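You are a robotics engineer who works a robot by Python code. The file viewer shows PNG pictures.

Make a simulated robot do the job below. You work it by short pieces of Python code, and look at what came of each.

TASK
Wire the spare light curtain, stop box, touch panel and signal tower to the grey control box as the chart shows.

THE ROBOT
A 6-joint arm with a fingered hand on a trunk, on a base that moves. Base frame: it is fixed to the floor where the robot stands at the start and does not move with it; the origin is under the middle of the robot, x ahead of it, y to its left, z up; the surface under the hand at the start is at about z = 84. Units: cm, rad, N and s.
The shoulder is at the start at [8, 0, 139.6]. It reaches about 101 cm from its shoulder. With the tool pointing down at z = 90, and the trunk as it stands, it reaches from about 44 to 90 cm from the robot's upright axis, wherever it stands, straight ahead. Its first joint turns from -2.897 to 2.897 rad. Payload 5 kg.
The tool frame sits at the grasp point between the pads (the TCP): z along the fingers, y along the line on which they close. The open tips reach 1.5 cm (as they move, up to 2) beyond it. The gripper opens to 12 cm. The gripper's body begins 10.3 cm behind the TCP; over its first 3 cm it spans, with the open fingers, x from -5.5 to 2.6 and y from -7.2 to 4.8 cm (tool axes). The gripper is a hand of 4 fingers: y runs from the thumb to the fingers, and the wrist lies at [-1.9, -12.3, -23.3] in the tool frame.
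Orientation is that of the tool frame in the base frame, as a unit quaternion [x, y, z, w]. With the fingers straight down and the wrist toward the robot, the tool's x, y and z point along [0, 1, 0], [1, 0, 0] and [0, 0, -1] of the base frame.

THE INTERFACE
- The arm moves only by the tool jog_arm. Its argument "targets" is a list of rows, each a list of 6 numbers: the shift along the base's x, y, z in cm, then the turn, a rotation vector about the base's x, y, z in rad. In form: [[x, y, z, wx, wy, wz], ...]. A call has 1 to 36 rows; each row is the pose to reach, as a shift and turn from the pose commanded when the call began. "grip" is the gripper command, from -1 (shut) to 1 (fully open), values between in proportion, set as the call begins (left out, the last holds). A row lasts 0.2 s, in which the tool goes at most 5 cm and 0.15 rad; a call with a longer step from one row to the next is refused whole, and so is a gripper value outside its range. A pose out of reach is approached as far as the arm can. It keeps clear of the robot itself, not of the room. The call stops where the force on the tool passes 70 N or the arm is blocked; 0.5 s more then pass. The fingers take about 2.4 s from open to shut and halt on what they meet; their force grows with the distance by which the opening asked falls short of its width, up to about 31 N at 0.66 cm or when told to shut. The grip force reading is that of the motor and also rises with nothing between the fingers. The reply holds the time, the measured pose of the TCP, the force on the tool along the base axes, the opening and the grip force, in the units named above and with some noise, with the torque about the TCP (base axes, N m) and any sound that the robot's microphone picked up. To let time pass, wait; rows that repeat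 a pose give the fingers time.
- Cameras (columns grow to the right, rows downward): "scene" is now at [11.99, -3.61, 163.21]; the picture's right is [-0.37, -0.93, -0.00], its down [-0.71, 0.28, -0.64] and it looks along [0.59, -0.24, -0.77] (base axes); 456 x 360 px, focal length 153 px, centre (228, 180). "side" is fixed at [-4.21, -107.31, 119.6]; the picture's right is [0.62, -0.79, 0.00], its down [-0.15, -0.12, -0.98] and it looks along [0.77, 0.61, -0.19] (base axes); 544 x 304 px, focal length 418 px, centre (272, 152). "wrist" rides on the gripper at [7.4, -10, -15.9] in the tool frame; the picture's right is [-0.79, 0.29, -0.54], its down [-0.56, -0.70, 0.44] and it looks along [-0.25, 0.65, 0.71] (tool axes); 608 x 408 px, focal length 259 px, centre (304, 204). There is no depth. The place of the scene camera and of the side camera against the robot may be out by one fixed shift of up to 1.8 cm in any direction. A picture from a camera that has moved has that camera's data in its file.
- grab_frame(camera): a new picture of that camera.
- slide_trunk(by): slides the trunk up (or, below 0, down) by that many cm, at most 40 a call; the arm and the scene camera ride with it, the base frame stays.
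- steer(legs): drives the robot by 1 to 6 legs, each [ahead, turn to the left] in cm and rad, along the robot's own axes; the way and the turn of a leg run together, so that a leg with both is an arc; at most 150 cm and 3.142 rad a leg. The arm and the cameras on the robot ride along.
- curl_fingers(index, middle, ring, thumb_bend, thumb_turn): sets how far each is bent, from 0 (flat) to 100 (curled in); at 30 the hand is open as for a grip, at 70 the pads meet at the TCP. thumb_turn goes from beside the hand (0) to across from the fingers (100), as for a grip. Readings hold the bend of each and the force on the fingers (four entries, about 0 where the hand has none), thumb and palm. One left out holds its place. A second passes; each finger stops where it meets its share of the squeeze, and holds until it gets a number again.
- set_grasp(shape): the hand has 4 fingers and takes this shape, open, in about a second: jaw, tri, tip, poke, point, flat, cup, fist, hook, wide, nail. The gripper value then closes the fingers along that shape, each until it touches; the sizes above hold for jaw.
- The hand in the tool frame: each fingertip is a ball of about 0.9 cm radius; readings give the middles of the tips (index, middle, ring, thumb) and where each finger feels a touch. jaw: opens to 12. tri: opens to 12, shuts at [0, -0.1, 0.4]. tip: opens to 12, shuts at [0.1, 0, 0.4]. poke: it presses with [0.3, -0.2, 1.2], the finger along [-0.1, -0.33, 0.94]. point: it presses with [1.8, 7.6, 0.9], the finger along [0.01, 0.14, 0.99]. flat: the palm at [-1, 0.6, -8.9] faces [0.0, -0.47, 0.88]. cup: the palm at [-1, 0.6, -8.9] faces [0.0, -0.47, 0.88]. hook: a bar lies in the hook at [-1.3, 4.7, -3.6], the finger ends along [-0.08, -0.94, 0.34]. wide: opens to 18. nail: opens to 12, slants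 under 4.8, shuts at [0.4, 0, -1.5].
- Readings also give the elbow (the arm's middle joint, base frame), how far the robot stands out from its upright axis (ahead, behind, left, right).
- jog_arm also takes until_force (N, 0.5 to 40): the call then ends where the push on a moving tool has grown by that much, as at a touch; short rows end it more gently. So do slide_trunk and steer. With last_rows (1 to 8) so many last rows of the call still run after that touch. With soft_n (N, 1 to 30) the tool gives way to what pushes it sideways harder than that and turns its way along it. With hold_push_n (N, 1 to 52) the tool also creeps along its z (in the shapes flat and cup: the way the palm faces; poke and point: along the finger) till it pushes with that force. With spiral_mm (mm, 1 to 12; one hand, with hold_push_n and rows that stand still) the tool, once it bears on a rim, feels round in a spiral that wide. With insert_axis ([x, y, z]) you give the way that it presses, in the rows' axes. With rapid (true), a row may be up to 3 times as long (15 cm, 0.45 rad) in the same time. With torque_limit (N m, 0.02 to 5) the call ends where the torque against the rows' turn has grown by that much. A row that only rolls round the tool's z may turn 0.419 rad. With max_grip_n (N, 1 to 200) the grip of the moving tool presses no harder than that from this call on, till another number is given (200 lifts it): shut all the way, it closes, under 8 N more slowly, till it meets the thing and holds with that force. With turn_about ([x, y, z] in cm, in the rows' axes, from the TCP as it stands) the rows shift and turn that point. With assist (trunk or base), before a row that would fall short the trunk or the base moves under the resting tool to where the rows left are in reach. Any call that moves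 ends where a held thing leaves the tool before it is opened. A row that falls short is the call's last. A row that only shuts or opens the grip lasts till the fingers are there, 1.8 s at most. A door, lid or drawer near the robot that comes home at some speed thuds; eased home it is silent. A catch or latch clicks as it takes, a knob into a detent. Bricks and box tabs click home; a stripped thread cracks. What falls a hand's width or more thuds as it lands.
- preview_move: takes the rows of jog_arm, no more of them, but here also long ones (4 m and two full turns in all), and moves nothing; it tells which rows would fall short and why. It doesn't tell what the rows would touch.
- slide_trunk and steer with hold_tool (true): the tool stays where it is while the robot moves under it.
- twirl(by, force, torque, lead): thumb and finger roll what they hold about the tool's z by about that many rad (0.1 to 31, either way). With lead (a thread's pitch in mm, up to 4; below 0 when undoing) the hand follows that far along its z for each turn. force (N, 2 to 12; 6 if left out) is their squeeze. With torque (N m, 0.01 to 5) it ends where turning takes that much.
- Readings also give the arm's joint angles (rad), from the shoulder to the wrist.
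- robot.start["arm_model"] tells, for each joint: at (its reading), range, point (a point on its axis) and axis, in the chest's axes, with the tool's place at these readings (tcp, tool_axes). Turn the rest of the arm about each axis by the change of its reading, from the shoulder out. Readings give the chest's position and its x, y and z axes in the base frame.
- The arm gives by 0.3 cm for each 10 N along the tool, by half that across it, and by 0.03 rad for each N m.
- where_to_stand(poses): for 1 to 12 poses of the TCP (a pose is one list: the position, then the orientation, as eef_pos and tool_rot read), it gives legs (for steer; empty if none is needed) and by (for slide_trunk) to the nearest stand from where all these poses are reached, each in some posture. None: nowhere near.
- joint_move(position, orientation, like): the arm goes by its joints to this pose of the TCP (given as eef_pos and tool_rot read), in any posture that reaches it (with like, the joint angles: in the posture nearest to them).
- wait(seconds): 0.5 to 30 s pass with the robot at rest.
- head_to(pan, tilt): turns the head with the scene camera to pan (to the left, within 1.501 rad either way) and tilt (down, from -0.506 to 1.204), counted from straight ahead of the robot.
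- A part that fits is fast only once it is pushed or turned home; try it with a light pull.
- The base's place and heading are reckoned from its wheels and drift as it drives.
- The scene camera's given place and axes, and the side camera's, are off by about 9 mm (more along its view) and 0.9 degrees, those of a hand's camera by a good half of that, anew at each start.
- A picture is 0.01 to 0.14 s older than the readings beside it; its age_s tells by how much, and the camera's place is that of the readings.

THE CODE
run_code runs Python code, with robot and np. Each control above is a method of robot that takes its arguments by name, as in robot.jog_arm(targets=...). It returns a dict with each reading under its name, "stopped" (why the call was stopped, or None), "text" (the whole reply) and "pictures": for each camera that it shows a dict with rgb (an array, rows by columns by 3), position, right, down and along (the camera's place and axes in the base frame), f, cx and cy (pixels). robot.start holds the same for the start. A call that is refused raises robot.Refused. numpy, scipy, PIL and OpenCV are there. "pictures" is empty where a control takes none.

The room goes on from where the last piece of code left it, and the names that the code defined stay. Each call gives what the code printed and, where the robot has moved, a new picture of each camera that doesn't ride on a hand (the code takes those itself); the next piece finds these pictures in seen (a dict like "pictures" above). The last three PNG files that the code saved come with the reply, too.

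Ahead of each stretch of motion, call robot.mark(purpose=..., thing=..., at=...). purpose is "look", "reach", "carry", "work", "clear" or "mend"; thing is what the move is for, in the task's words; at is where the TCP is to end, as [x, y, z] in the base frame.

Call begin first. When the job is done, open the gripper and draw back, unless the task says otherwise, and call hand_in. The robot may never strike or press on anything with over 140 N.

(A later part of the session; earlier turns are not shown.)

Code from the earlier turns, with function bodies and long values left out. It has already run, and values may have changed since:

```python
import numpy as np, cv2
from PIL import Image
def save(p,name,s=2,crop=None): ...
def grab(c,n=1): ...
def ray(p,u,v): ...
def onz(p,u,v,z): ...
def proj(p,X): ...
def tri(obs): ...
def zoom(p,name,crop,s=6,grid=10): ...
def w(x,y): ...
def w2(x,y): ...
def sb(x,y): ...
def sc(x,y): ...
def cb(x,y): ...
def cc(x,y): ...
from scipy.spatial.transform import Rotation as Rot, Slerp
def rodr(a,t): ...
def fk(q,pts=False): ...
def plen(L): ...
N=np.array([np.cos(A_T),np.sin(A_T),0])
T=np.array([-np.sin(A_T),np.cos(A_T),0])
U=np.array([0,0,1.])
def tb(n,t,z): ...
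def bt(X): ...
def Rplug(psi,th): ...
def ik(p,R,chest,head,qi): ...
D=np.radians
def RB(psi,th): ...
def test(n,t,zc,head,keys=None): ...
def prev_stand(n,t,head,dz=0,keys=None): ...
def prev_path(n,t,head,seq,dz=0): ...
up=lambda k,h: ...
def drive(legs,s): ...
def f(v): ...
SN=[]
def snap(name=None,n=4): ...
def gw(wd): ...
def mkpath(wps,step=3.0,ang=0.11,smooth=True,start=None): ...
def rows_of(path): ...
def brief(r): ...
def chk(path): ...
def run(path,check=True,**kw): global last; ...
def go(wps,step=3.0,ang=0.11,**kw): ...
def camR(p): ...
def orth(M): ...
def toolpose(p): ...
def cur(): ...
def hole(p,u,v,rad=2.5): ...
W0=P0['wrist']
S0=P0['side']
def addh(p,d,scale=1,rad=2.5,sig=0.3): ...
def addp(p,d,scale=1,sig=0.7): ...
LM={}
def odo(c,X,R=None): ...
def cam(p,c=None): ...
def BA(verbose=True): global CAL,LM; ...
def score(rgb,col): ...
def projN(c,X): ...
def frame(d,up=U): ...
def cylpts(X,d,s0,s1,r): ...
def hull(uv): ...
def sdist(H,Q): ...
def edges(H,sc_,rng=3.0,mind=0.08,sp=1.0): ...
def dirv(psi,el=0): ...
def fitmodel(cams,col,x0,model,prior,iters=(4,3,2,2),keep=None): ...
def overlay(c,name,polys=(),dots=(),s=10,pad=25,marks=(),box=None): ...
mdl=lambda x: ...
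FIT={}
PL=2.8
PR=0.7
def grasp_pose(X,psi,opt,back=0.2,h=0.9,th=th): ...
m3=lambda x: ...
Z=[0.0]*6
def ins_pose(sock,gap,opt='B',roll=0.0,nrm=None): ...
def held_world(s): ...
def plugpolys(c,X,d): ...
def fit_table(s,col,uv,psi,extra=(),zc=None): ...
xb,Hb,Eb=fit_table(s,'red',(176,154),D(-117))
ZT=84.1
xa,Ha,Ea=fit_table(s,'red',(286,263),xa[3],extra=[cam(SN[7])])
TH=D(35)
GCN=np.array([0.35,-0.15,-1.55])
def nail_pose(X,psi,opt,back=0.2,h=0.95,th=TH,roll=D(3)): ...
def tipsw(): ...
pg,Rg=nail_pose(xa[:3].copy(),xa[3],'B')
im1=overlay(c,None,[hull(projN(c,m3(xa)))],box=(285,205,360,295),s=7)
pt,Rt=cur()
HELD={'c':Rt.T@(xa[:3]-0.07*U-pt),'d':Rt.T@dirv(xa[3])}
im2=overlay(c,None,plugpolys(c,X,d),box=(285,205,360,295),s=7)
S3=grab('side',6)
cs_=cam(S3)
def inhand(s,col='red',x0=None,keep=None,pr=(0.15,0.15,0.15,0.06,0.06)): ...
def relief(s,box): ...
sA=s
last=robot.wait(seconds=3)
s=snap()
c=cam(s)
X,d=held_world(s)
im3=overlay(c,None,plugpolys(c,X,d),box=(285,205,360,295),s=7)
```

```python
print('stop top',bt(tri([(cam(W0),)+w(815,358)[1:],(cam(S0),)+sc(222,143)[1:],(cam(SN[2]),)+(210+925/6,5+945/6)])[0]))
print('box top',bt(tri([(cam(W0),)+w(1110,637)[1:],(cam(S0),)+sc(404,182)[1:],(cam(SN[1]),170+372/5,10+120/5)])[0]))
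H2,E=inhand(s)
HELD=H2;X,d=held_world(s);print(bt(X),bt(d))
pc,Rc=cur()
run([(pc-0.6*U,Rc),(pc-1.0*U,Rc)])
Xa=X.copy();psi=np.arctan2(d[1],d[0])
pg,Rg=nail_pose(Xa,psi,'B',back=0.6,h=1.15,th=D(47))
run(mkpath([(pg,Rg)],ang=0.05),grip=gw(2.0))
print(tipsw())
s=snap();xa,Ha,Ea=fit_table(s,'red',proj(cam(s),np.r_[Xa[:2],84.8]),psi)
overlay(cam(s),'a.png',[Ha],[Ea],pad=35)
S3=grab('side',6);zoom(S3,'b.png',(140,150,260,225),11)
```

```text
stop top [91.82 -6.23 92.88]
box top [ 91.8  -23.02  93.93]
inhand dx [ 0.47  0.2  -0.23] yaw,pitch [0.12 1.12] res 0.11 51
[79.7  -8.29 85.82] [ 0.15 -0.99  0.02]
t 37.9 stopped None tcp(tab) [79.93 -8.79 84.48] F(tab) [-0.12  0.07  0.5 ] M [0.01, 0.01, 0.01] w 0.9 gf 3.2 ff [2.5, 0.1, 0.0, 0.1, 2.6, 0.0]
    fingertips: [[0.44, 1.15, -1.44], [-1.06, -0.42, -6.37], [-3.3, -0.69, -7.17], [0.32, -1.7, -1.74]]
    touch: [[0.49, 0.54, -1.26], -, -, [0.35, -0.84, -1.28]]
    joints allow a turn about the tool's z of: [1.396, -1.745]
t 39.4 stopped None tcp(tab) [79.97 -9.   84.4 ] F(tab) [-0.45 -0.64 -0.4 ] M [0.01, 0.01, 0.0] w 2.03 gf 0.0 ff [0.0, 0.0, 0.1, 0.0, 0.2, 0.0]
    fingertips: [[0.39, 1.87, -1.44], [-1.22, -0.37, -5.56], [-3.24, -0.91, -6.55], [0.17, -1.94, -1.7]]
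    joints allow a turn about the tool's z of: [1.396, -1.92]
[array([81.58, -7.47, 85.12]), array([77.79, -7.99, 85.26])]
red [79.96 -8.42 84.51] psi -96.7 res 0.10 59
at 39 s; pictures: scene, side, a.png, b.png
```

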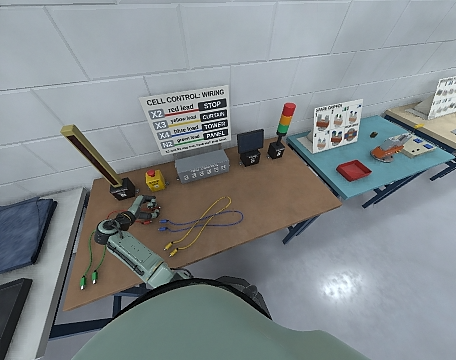

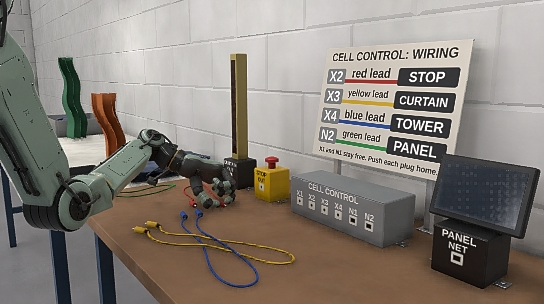

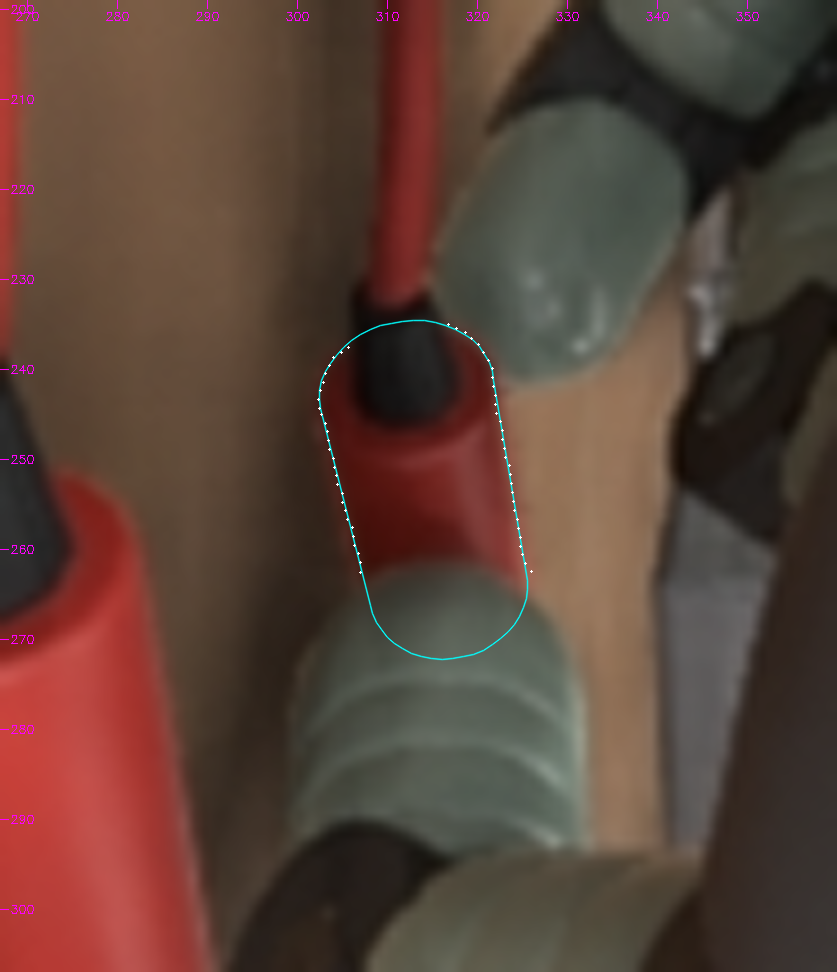

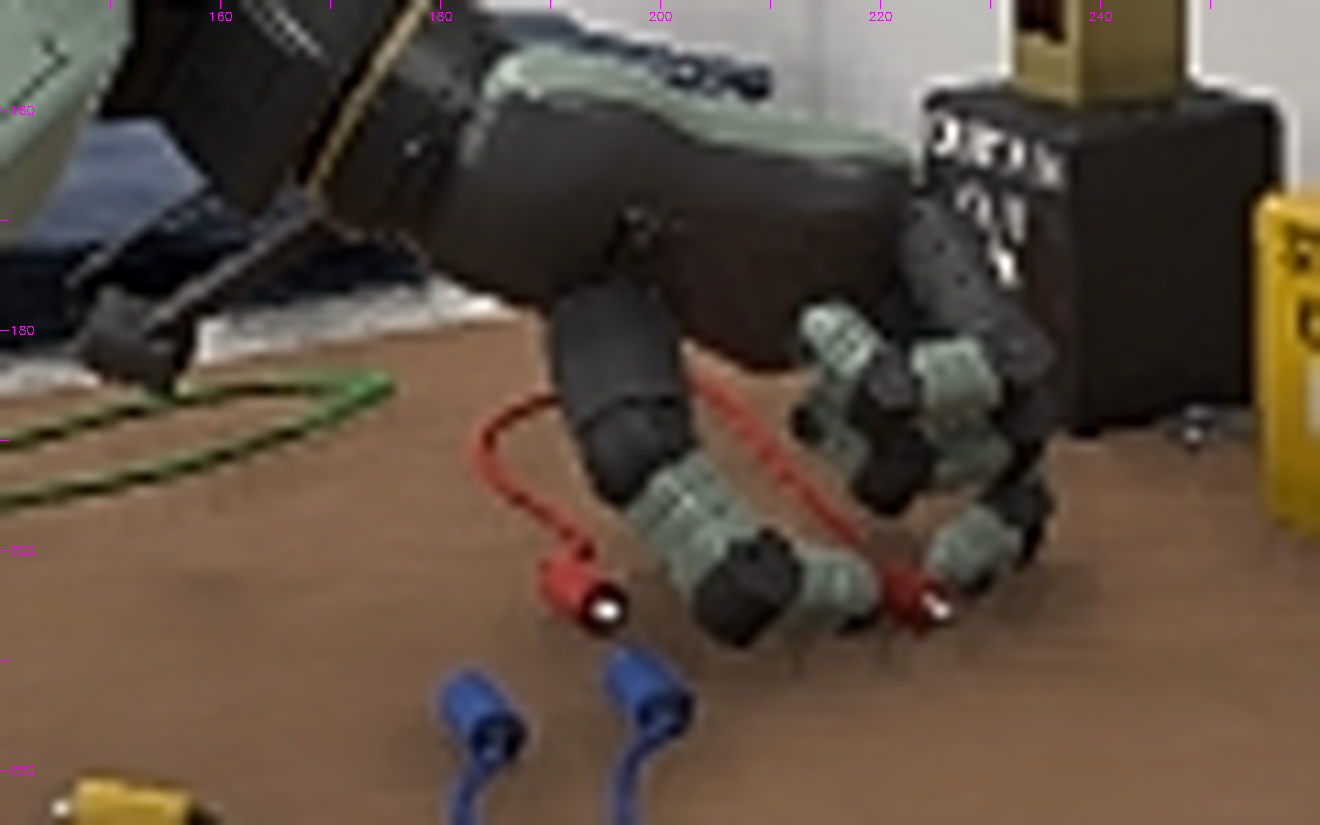

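```python
x,Es,e=fitmodel([cam(SN[2]),cam(SN[3]),cam(SN[6]),cam(W0)],'blue',FIT['blueA'],mdl,lambda y:np.array([(y[2]-84.8)/1]),iters=(3,2,2));print('blue',bt(x[:3]),np.degrees(x[3]),x[4:],e)
x,Es,e=fitmodel([cam(SN[7]),cam(SN[8]),cam(s)],'red',np.r_[xb,2.8,0.68],mdl,lambda y:np.array([(y[2]-84.8)/1]),iters=(6,4,2,2));print('redB',bt(x[:3]),np.degrees(x[3]),x[4:],e,[len(E) for E in Es])
xb2=x
c=cam(SN[6])
# pin size from the close view
xx,Es,e=fitmodel([c],'blue',np.r_[LM['blueA'],D(64),2.8,0.68],mdl,lambda y:np.array([(y[2]-84.78)/.01]),iters=(3,2,2));print(bt(xx[:3]),xx[3:])
overlay(c,'a.png',[hull(projN(c,mdl(xx))),hull(projN(c,cylpts(xx[:3],dirv(xx[3]),xx[4]/2,xx[4]/2+0.95,0.24))),hull(projN(c,cylpts(xx[:3],dirv(xx[3]),-xx[4]/2-0.8,-xx[4]/2,0.3)))],pad=8)
```

```text
blue [ 71.06 -10.77  84.86] 63.93305735955814 [2.76 0.69] 0.20691149702780942
redB [73.4  -3.15 84.54] -113.07696782211568 [3.27 0.69] 0.5363918676046937 [135, 131, 157]
[ 71.11 -10.79  84.78] [1.12 2.78 0.69]
at 39 s; pictures: a.png
```

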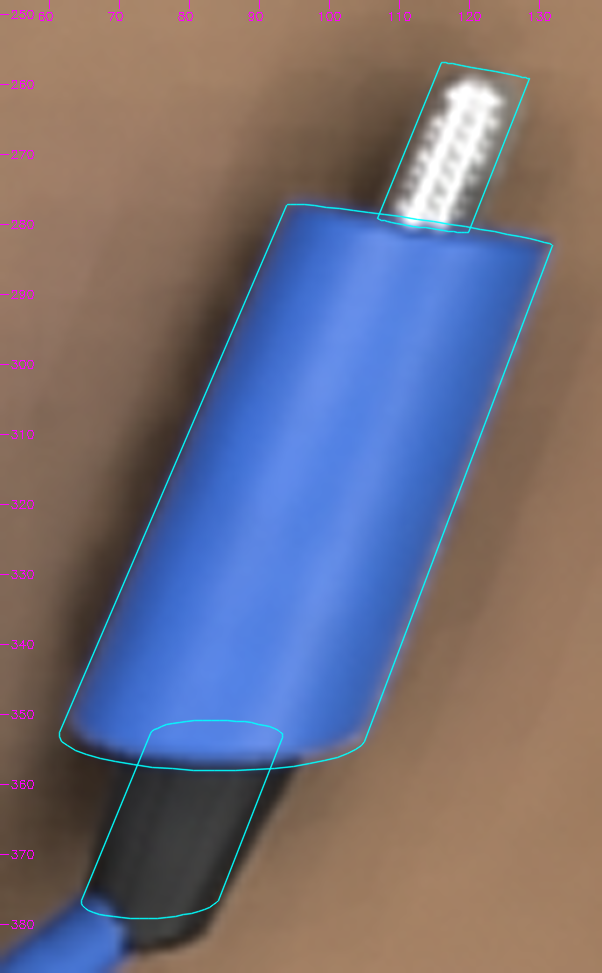

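```python
PL=2.75;PR=0.675;PIN=0.95
pc,Rc=cur()
run([(pc-0.15*U,Rc),(pc-0.3*U,Rc)],until_force=3)
last=robot.jog_arm(targets=[Z],grip=-1,max_grip_n=6);brief(last);print(tipsw())
s=snap();sG=s;SG=grab('side',6)
zc=84.72
xa,Ha,Ea=fit_table(s,'red',proj(cam(s),tb(79.7,-8.1,zc)),psi,zc=zc)
pt,Rt=cur()
Xm=tb(*np.mean(tipsw(),0));Xh=Xm+0.45*dirv(xa[3]);Xh[2]=zc
HELD={'c':Rt.T@(Xh-pt),'d':Rt.T@dirv(xa[3])};print(HELD,bt(Xh))
c=cam(s);X,d=held_world(s);overlay(c,'a.png',plugpolys(c,X,d),[Ea],pad=25)
cs_=cam(SG);overlay(cs_,'b.png',plugpolys(cs_,X,d),pad=15,s=22)
```

```text
t 40.5 stopped stopped in row 2: the force on the tool changed by as much as was asked; the commanded pose now lies on the row's line, as far along as the tool got tcp(tab) [79.94 -8.98 84.36] F(tab) [-0.3  -0.81  3.1 ] M [0.05, 0.0, 0.01] w 2.02 gf 0.1 ff [0.1, 0.1, 0.0, 0.1, 2.8, 0.0]
    fingertips: [[0.39, 1.87, -1.44], [-1.22, -0.37, -5.56], [-3.24, -0.91, -6.55], [0.16, -2.03, -1.58]]
    touch: [-, -, -, [0.91, -1.43, -0.7]]
    joints allow a turn about the tool's z of: [1.396, -1.92]
    stopped in row 2: the force on the tool changed by as much as was asked; the commanded pose now lies on the row's line, as far along as the tool got
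t 41.8 stopped None tcp(tab) [80.18 -9.01 84.22] F(tab) [-0.32  0.02  3.4 ] M [0.03, -0.04, 0.02] w 0.93 gf 5.8 ff [6.8, 0.0, 0.0, 0.0, 4.1, 0.0]
    mean force: [0.03, -0.16, 2.75]
    fingertips: [[0.53, 1.2, -1.52], [-1.19, -0.39, -6.15], [-3.25, -0.86, -7.06], [0.3, -1.56, -1.61]]
    touch: [[0.54, 0.5, -1.0], -, -, [0.39, -0.84, -1.41]]
    joints allow a turn about the tool's z of: [1.396, -1.92]
[array([80.98, -7.24, 85.09]), array([78.26, -7.75, 85.18])]
red [79.68 -7.66 84.77] psi -94.4 res 0.09 51
{'c': array([ 0.41, -0.19, -0.95]), 'd': array([-0.68,  0.04,  0.73])} [79.7  -7.94 84.72]
at 42 s; pictures: scene, side, a.png, b.png
```

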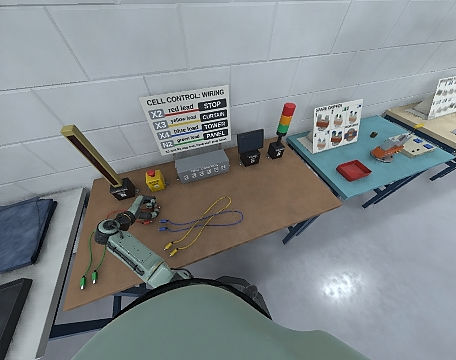

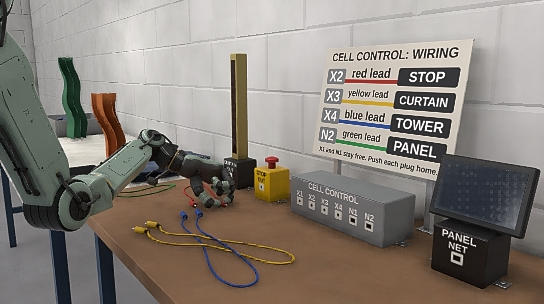

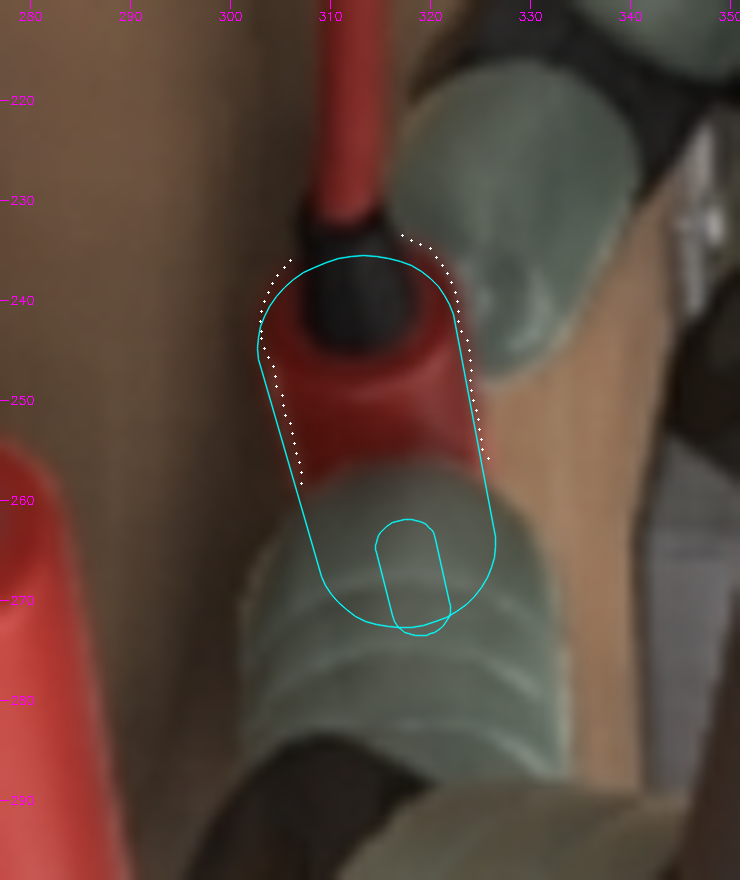

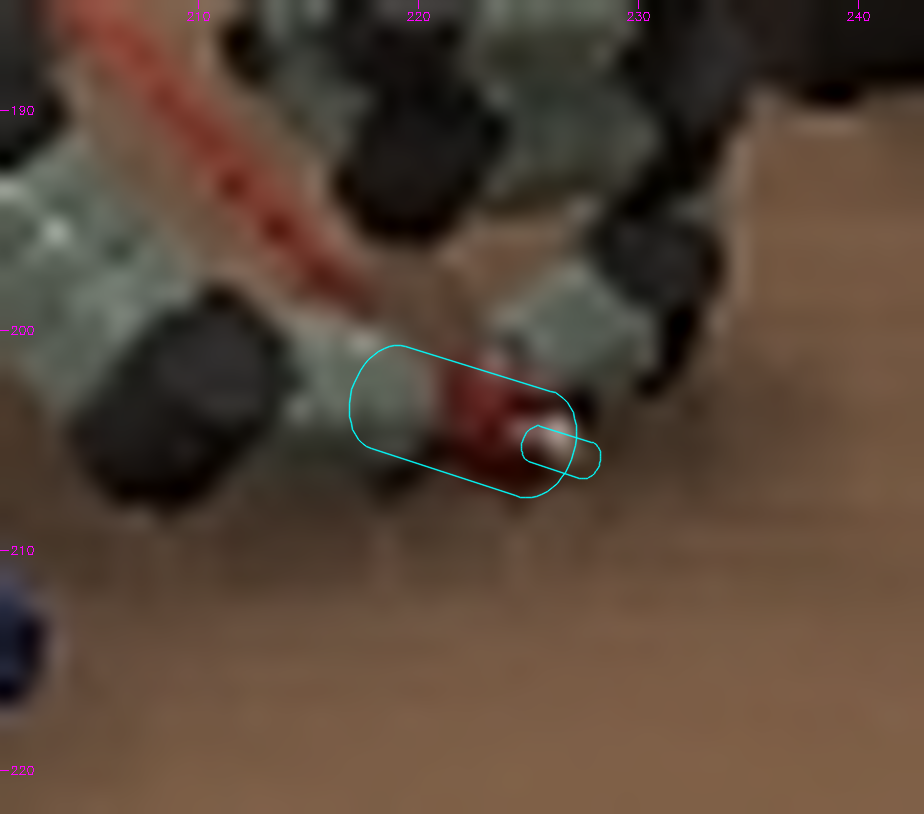

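```python
HELD={'c':Rt.T@(tb(79.66,-7.70,84.77)-pt),'d':Rt.T@dirv(D(-95.5))}
def ins_pose(sock,gap,Rref,roll=0.0,nrm=None):
    nrm=N if nrm is None else nrm
    d=Rref@HELD['d'];yaw=np.arctan2(nrm[1],nrm[0])-np.arctan2(d[1],d[0])
    R=rodr(U,yaw)@Rref
    d=R@HELD['d'];ax=np.cross(d,nrm)
    R=Rot.from_rotvec(ax/max(np.linalg.norm(ax),1e-9)*np.arcsin(np.linalg.norm(ax))).as_matrix()@R
    R=rodr(nrm,roll)@R
    tip=HELD['c']+(PL/2+PIN)*HELD['d']
    return sock-gap*nrm-R@tip,R
pi_,Ri=ins_pose(LM['stop'],1.5,Rt);print(bt(pi_))
robot.mark(purpose="carry",thing="red lead's first plug to STOP",at=ins_pose(LM['stop'],-PIN,Rt)[0].tolist())
go([(pt+2.0*U,Rt),(tb(83.0,-9.3,88.3),rodr(U,D(48))@Rt),(pi_,Ri)],step=1.6,ang=0.10)
s=snap();c=cam(s)
print(relief(sG,(303,228,322,250)),relief(s,(303,228,322,250)))
X,d=held_world(s);print('tip-sock',bt(X+(PL/2+PIN)*d-LM['stop']),bt(d))
save(s,'a.png',2)
overlay(c,'b.png',plugpolys(c,X,d),marks=[proj(c,LM['stop'])],pad=25)
S3=grab('side',8);cs_=cam(S3)
overlay(cs_,'c.png',plugpolys(cs_,X,d),marks=[proj(cs_,LM['stop'])],s=22,pad=18)
```

```text
[89.02 -9.64 87.7 ]
t 46.0 stopped None tcp(tab) [89.03 -9.66 87.84] F(tab) [-0.01 -0.73 -0.3 ] M [-0.01, -0.04, 0.0] w 0.64 gf 3.1 ff [3.3, 0.0, 0.0, 0.0, 3.5, 0.0]
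    fingertips: [[0.47, 1.16, -1.3], [-1.13, -0.36, -6.37], [-3.34, -0.67, -7.36], [0.32, -1.64, -1.63]]
    touch: [[0.63, 0.51, -1.35], -, -, [0.46, -0.86, -1.38]]
    joints allow a turn about the tool's z of: [1.047, -1.745]
[312.66 237.52] [310.33 238.23]
tip-sock [-1.45 -0.11  0.16] [1. 0. 0.]
at 46 s; pictures: scene, side, a.png, b.png, c.png
```

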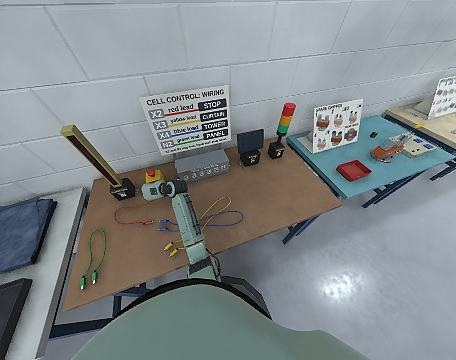

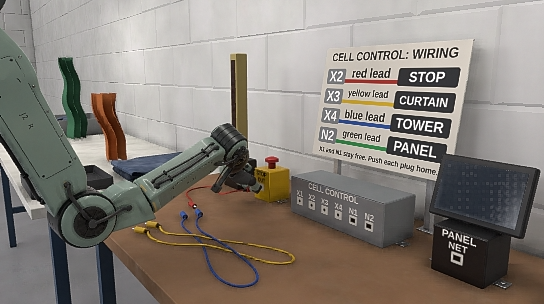

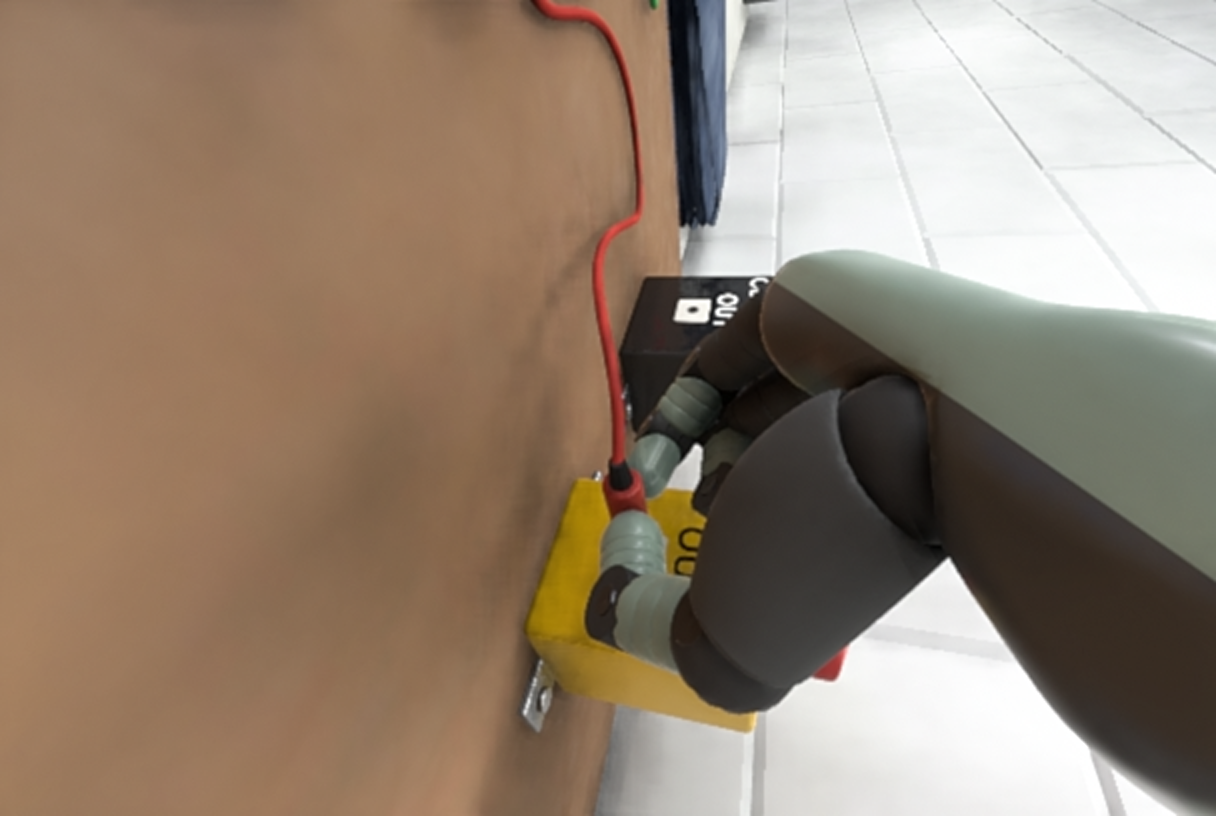

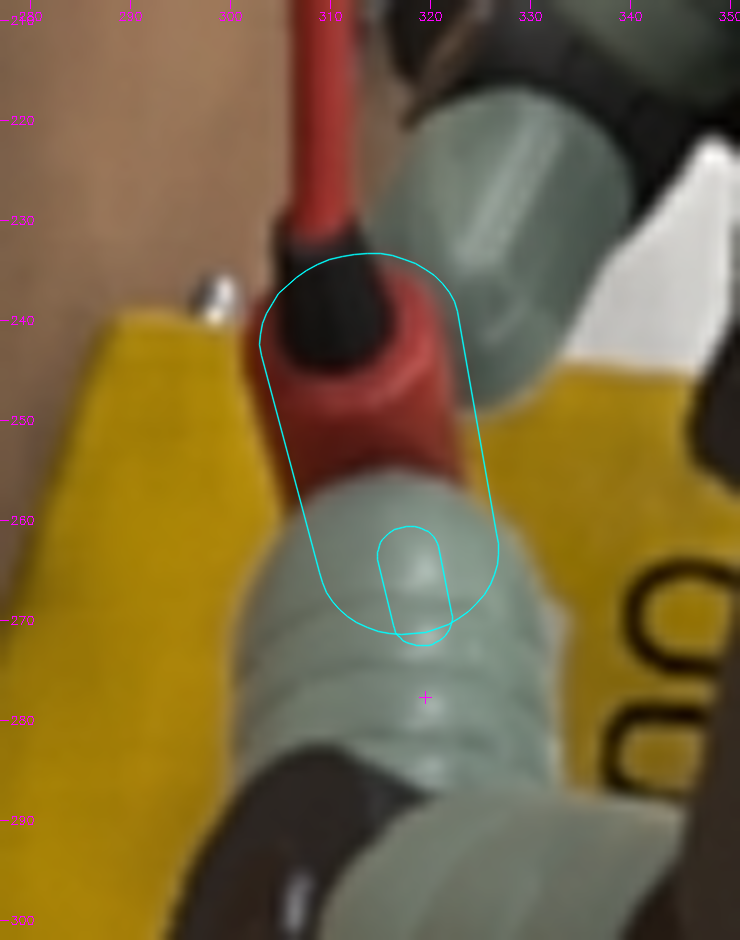

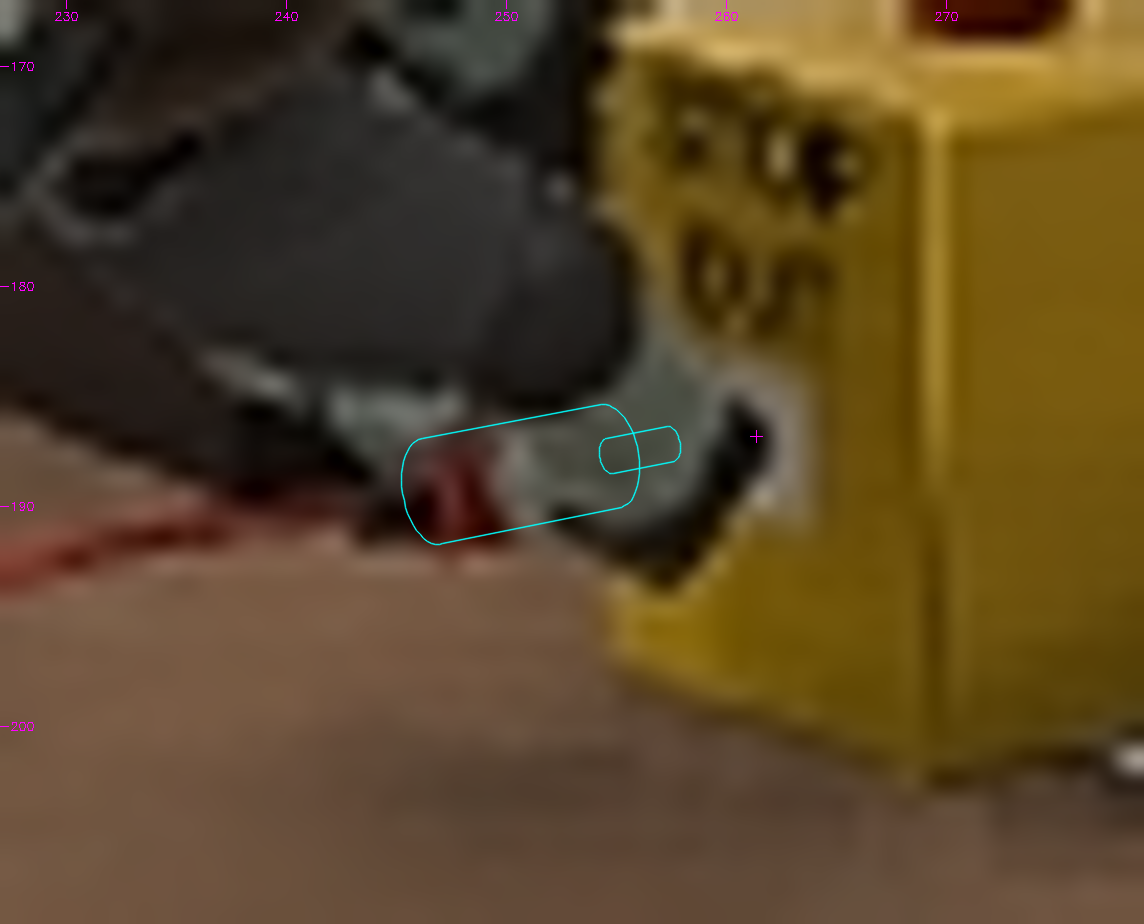

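```python
def inhand(s,col='red',keep=None,pr=(0.12,0.06,0.3,0.04,0.1,0.03),extra=()):
    c=cam(s);X0,d0=held_world(s);d0,a,b=frame(d0)
    def pose(x): 
        d=d0+x[3]*a+x[4]*b;return X0+x[0]*d0+x[1]*a+x[2]*b,d/np.linalg.norm(d)
    m=lambda x:cylpts(*pose(x),-PL/2,PL/2,PR+x[5])
    x,Es,e=fitmodel([c]+list(extra),col,np.zeros(6),m,lambda y:3*y/np.array(pr),iters=(4,3,2),keep=keep)
    X,d=pose(x);print('inhand d(ax,left,up)',x[:3],'yaw,pitch',np.degrees(x[3:5]),'dr %.3f res %.2f'%(x[5],e),len(Es[0]))
    return {'c':s['R'].T@(X-s['tcp']),'d':s['R'].T@d},Es[0]
H0,E0=inhand(sG)
H1,E1=inhand(s)
HELD=H1;X,d=held_world(s);print('tip-sock',bt(X+(PL/2+PIN)*d-LM['stop']),bt(d))
overlay(c,'b.png',plugpolys(c,X,d),[E1],marks=[proj(c,LM['stop'])],pad=20,s=14)
overlay(cs_,'c.png',plugpolys(cs_,X,d),marks=[proj(cs_,LM['stop'])],s=22,pad=12)
print(proj(c,LM['curt']),hole(s,346,155,3))
```

```text
inhand d(ax,left,up) [-0.02  0.01  0.  ] yaw,pitch [-0.11  0.37] dr -0.014 res 0.14 52
inhand d(ax,left,up) [ 0.02 -0.01 -0.13] yaw,pitch [ 0.17 -0.78] dr -0.010 res 0.15 48
tip-sock [-1.43 -0.11 -0.  ] [ 1.    0.01 -0.01]
[346.03 154.63] (346.51722111745283, 154.91474814785775)
at 46 s; pictures: b.png, c.png
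```

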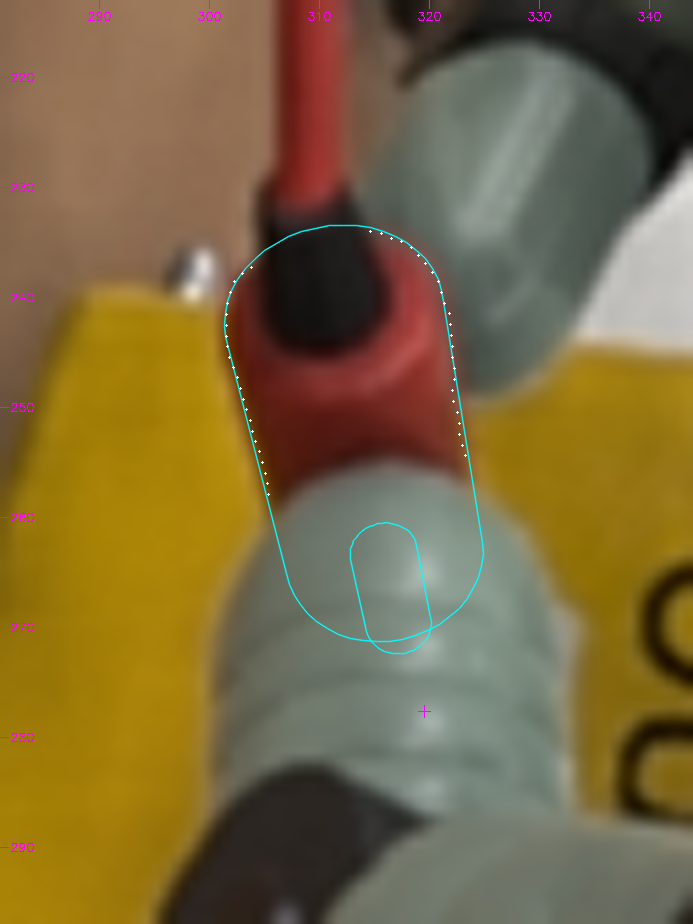

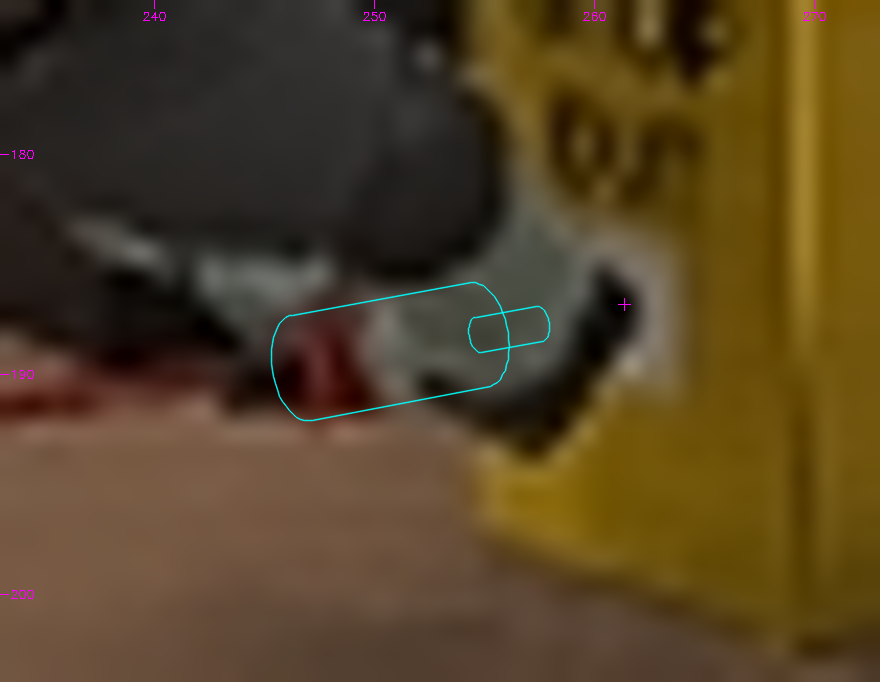

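```python
def tipnow():
    p,R=cur();return p+R@(HELD['c']+(PL/2+PIN)*HELD['d']),R@HELD['d']
def advance(sock,depths,nrm=None,off=np.zeros(3),**kw):
    nrm=N if nrm is None else nrm
    p,R=cur();tp,_=tipnow()
    r_=run([(p+(sock+off+dp*nrm-tp),R) for dp in depths],check=False,**kw)
    print('tip-sock',bt(tipnow()[0]-sock));return r_
robot.mark(purpose="work",thing="red lead's first plug into STOP",at=ins_pose(LM['stop'],-PIN,Rt)[0].tolist())
advance(LM['stop'],[-1.0,-0.6,-0.35,-0.2,-0.08,0.04,0.16,0.28,0.4,0.55,0.7,0.85,1.0,1.1],until_force=2.0)
s=snap();c=cam(s);print(relief(s,(301,228,320,250)))
X,d=held_world(s)
overlay(c,'b.png',plugpolys(c,X,d),marks=[proj(c,LM['stop'])],pad=30,s=10)
S3=grab('side',8);cs_=cam(S3)
overlay(cs_,'c.png',plugpolys(cs_,X,d),marks=[proj(cs_,LM['stop'])],s=18,pad=22)
```

```text
t 48.5 stopped stopped in row 10: the force on the tool changed by as much as was asked; the commanded pose now lies on the row's line, as far along as the tool got tcp(tab) [90.61 -9.49 87.67] F(tab) [-0.05  0.19 -0.4 ] M [-0.02, 0.03, 0.01] w 0.65 gf 3.4 ff [3.8, 0.1, 0.0, 0.1, 3.3, 0.1]
    fingertips: [[0.47, 1.16, -1.3], [-1.13, -0.43, -6.35], [-3.35, -0.75, -7.23], [0.32, -1.64, -1.63]]
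    touch: [[0.58, 0.5, -1.24], -, -, [0.5, -0.75, -1.4]]
    joints allow a turn about the tool's z of: [1.047, -1.745]
    stopped in row 10: the force on the tool changed by as much as was asked; the commanded pose now lies on the row's line, as far along as the tool got
tip-sock [ 0.22 -0.07 -0.08]
[309.29 238.66]
at 49 s; pictures: scene, side, b.png, c.png
```

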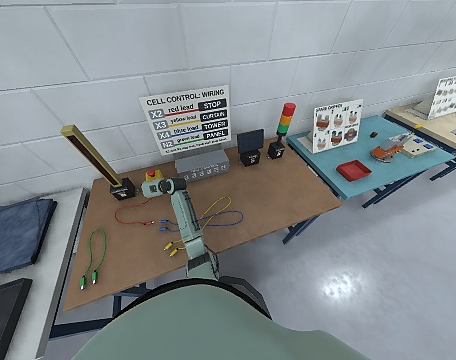

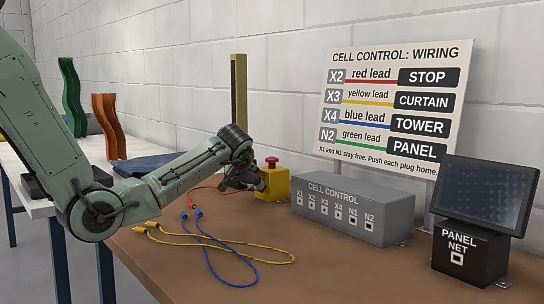

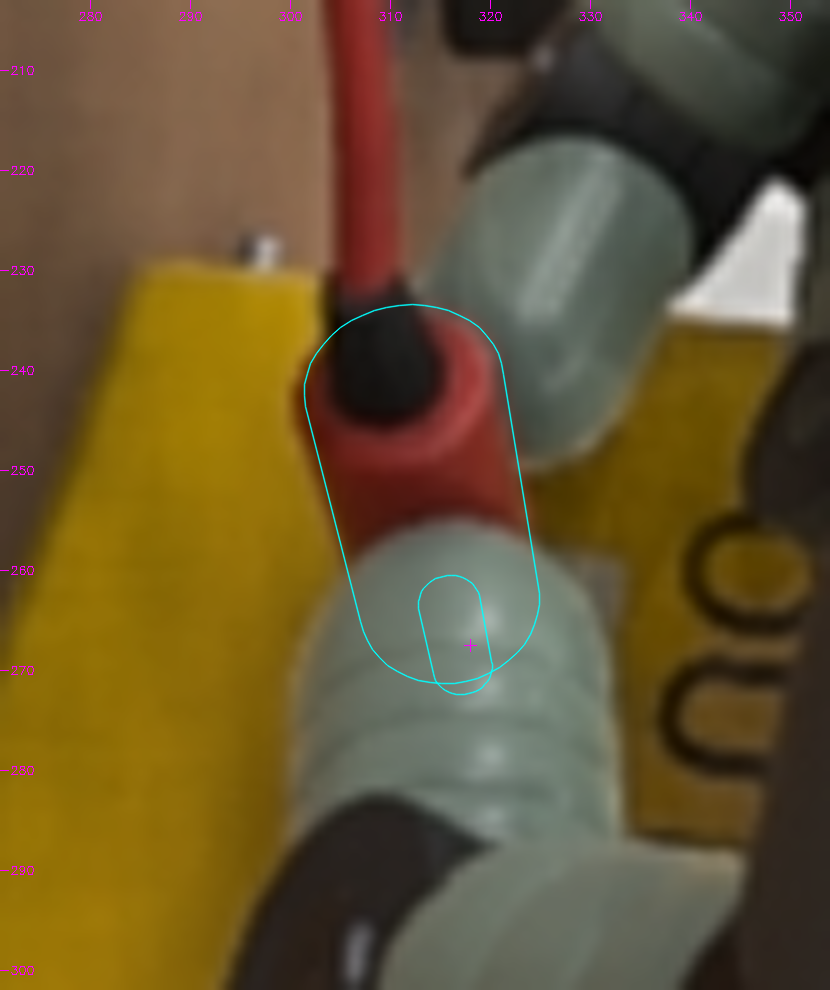

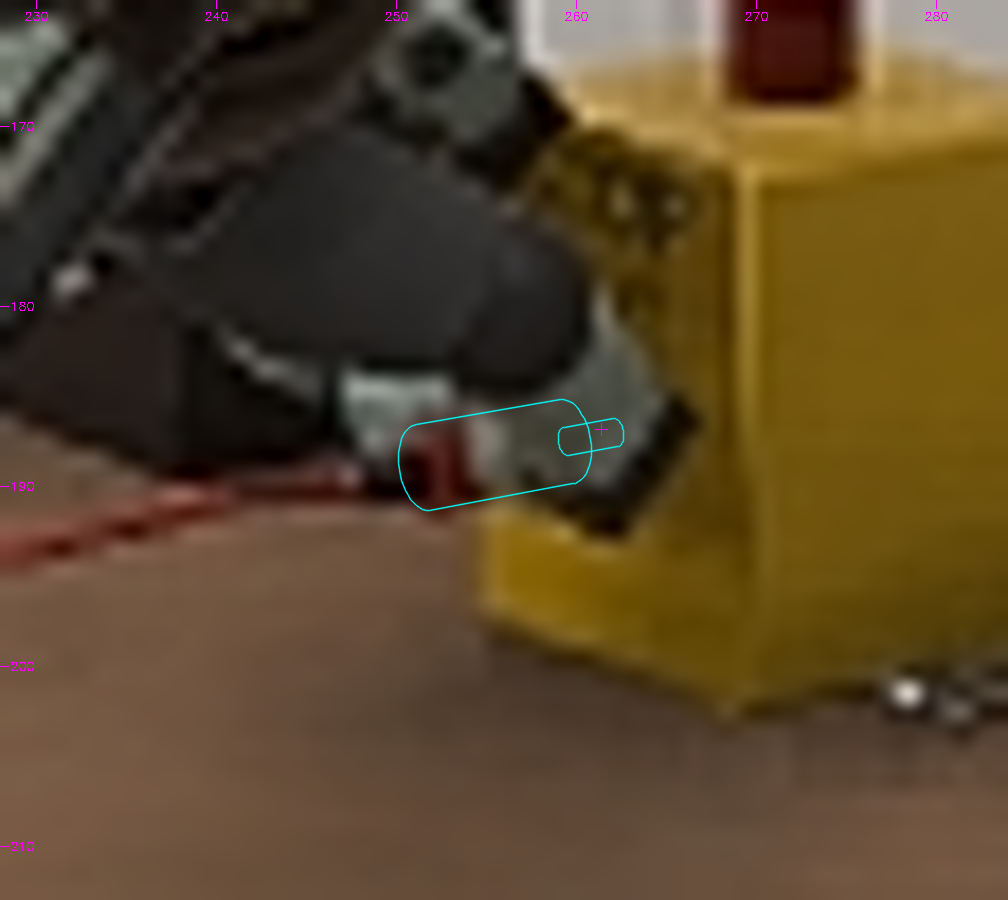

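```python
HELD,E1=inhand(s)
print('tip-sock',bt(tipnow()[0]-LM['stop']),bt(tipnow()[1]))
advance(LM['stop'],[0.25,0.35,0.47,0.6,0.72,0.85,0.97,1.1,1.2],until_force=5.0)
s=snap();c=cam(s);print(relief(s,(300,228,319,250)))
X,d=held_world(s)
overlay(c,'b.png',plugpolys(c,X,d),marks=[proj(c,LM['stop'])],pad=30,s=10)
S3=grab('side',8);cs_=cam(S3)
overlay(cs_,'c.png',plugpolys(cs_,X,d),marks=[proj(cs_,LM['stop'])],s=18,pad=22)
```

```text
inhand d(ax,left,up) [ 0.02 -0.   -0.01] yaw,pitch [0.27 1.67] dr -0.009 res 0.12 47
tip-sock [ 0.23 -0.07 -0.02] [1.   0.01 0.02]
t 50.7 stopped stopped in row 8: the force on the tool changed by as much as was asked; the commanded pose now lies on the row's line, as far along as the tool got tcp(tab) [91.14 -9.63 87.55] F(tab) [-4.05  0.05  0.7 ] M [0.0, -0.03, -0.01] w 0.6 gf 5.8 ff [6.2, 0.1, 0.4, 0.0, 5.4, 0.1]
    fingertips: [[0.48, 1.12, -1.35], [-1.09, -0.29, -6.86], [-3.36, -0.54, -7.69], [0.44, -1.55, -1.69]]
    touch: [[0.34, 0.49, -0.88], -, -, [0.34, -0.8, -0.86]]
    joints allow a turn about the tool's z of: [1.047, -1.745]
    stopped in row 8: the force on the tool changed by as much as was asked; the commanded pose now lies on the row's line, as far along as the tool got
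tip-sock [ 0.66 -0.06 -0.03]
[304.76 235.9 ]
at 51 s; pictures: scene, side, b.png, c.png
```

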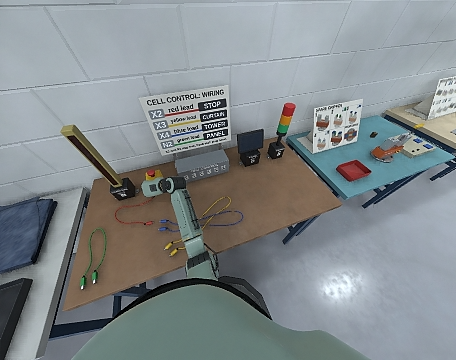

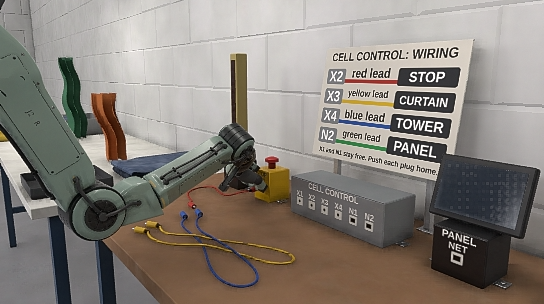

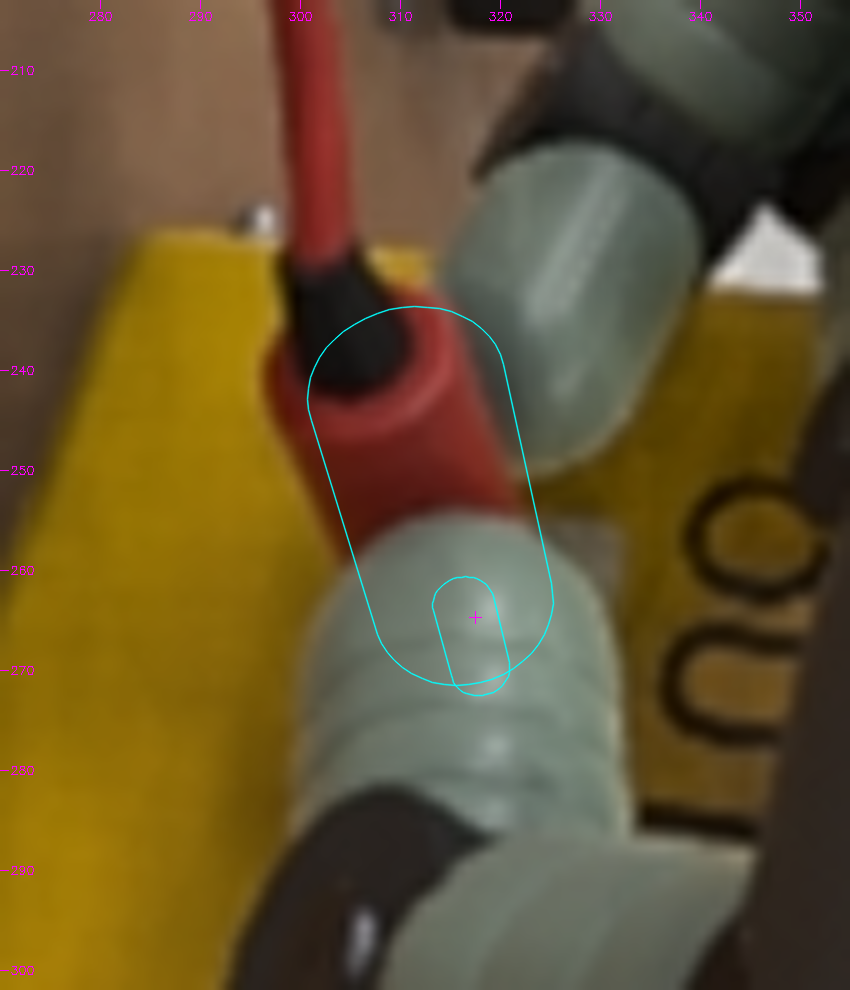

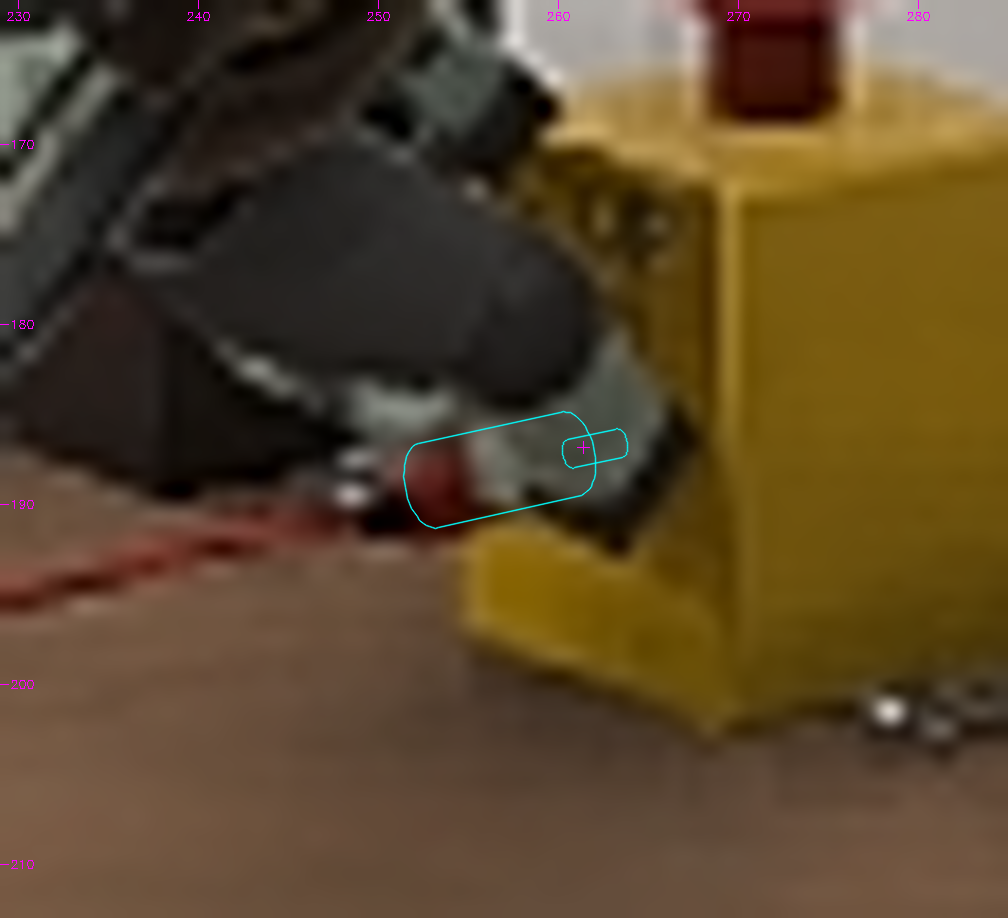

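```python
Hold=dict(HELD)
HELD={'c':Hold['c']-0.3*Hold['d']+s['R'].T@(-0.15*U),'d':s['R'].T@(s['R']@Hold['d']+0.08*U)};HELD['d']/=np.linalg.norm(HELD['d'])
HELD,E1=inhand(s,pr=(0.5,0.04,0.4,0.03,0.2,0.02))
print('tip-sock',bt(tipnow()[0]-LM['stop']),bt(tipnow()[1]),tipsw())
X,d=held_world(s);print(bt(X))
overlay(c,'b.png',plugpolys(c,X,d)+[hull(projN(c,cylpts(X,d,-PL/2-0.93,-PL/2-0.92,0.25)))],[E1],marks=[proj(c,LM['stop'])],pad=20,s=14)
def plate(c,sock,h=1.0): return projN(c,np.array([sock+a*h*T+b*h*U for a,b in ((-1,-1),(1,-1),(1,1),(-1,1))]))
overlay(cam(SN[7]),'a.png',[plate(cam(SN[7]),LM['stop'])],pad=12,s=18)
overlay(c,'c.png',[plate(c,LM['stop']),projN(c,np.array([LM['stop']+a*T+b*U for a,b in ((-3.6,-4),(3.6,-4),(3.6,4.8),(-3.6,4.8))]))],pad=20,s=8)
```

```text
inhand d(ax,left,up) [ 0.07 -0.    0.  ] yaw,pitch [ 0.04 -0.02] dr -0.000 res 0.12 55
tip-sock [ 0.42 -0.06  0.01] [1.   0.01 0.1 ] [array([89.84, -8.59, 88.4 ]), array([ 89.58, -11.27,  88.52])]
[89.73 -9.9  87.88]
at 51 s; pictures: b.png, a.png, c.png
```

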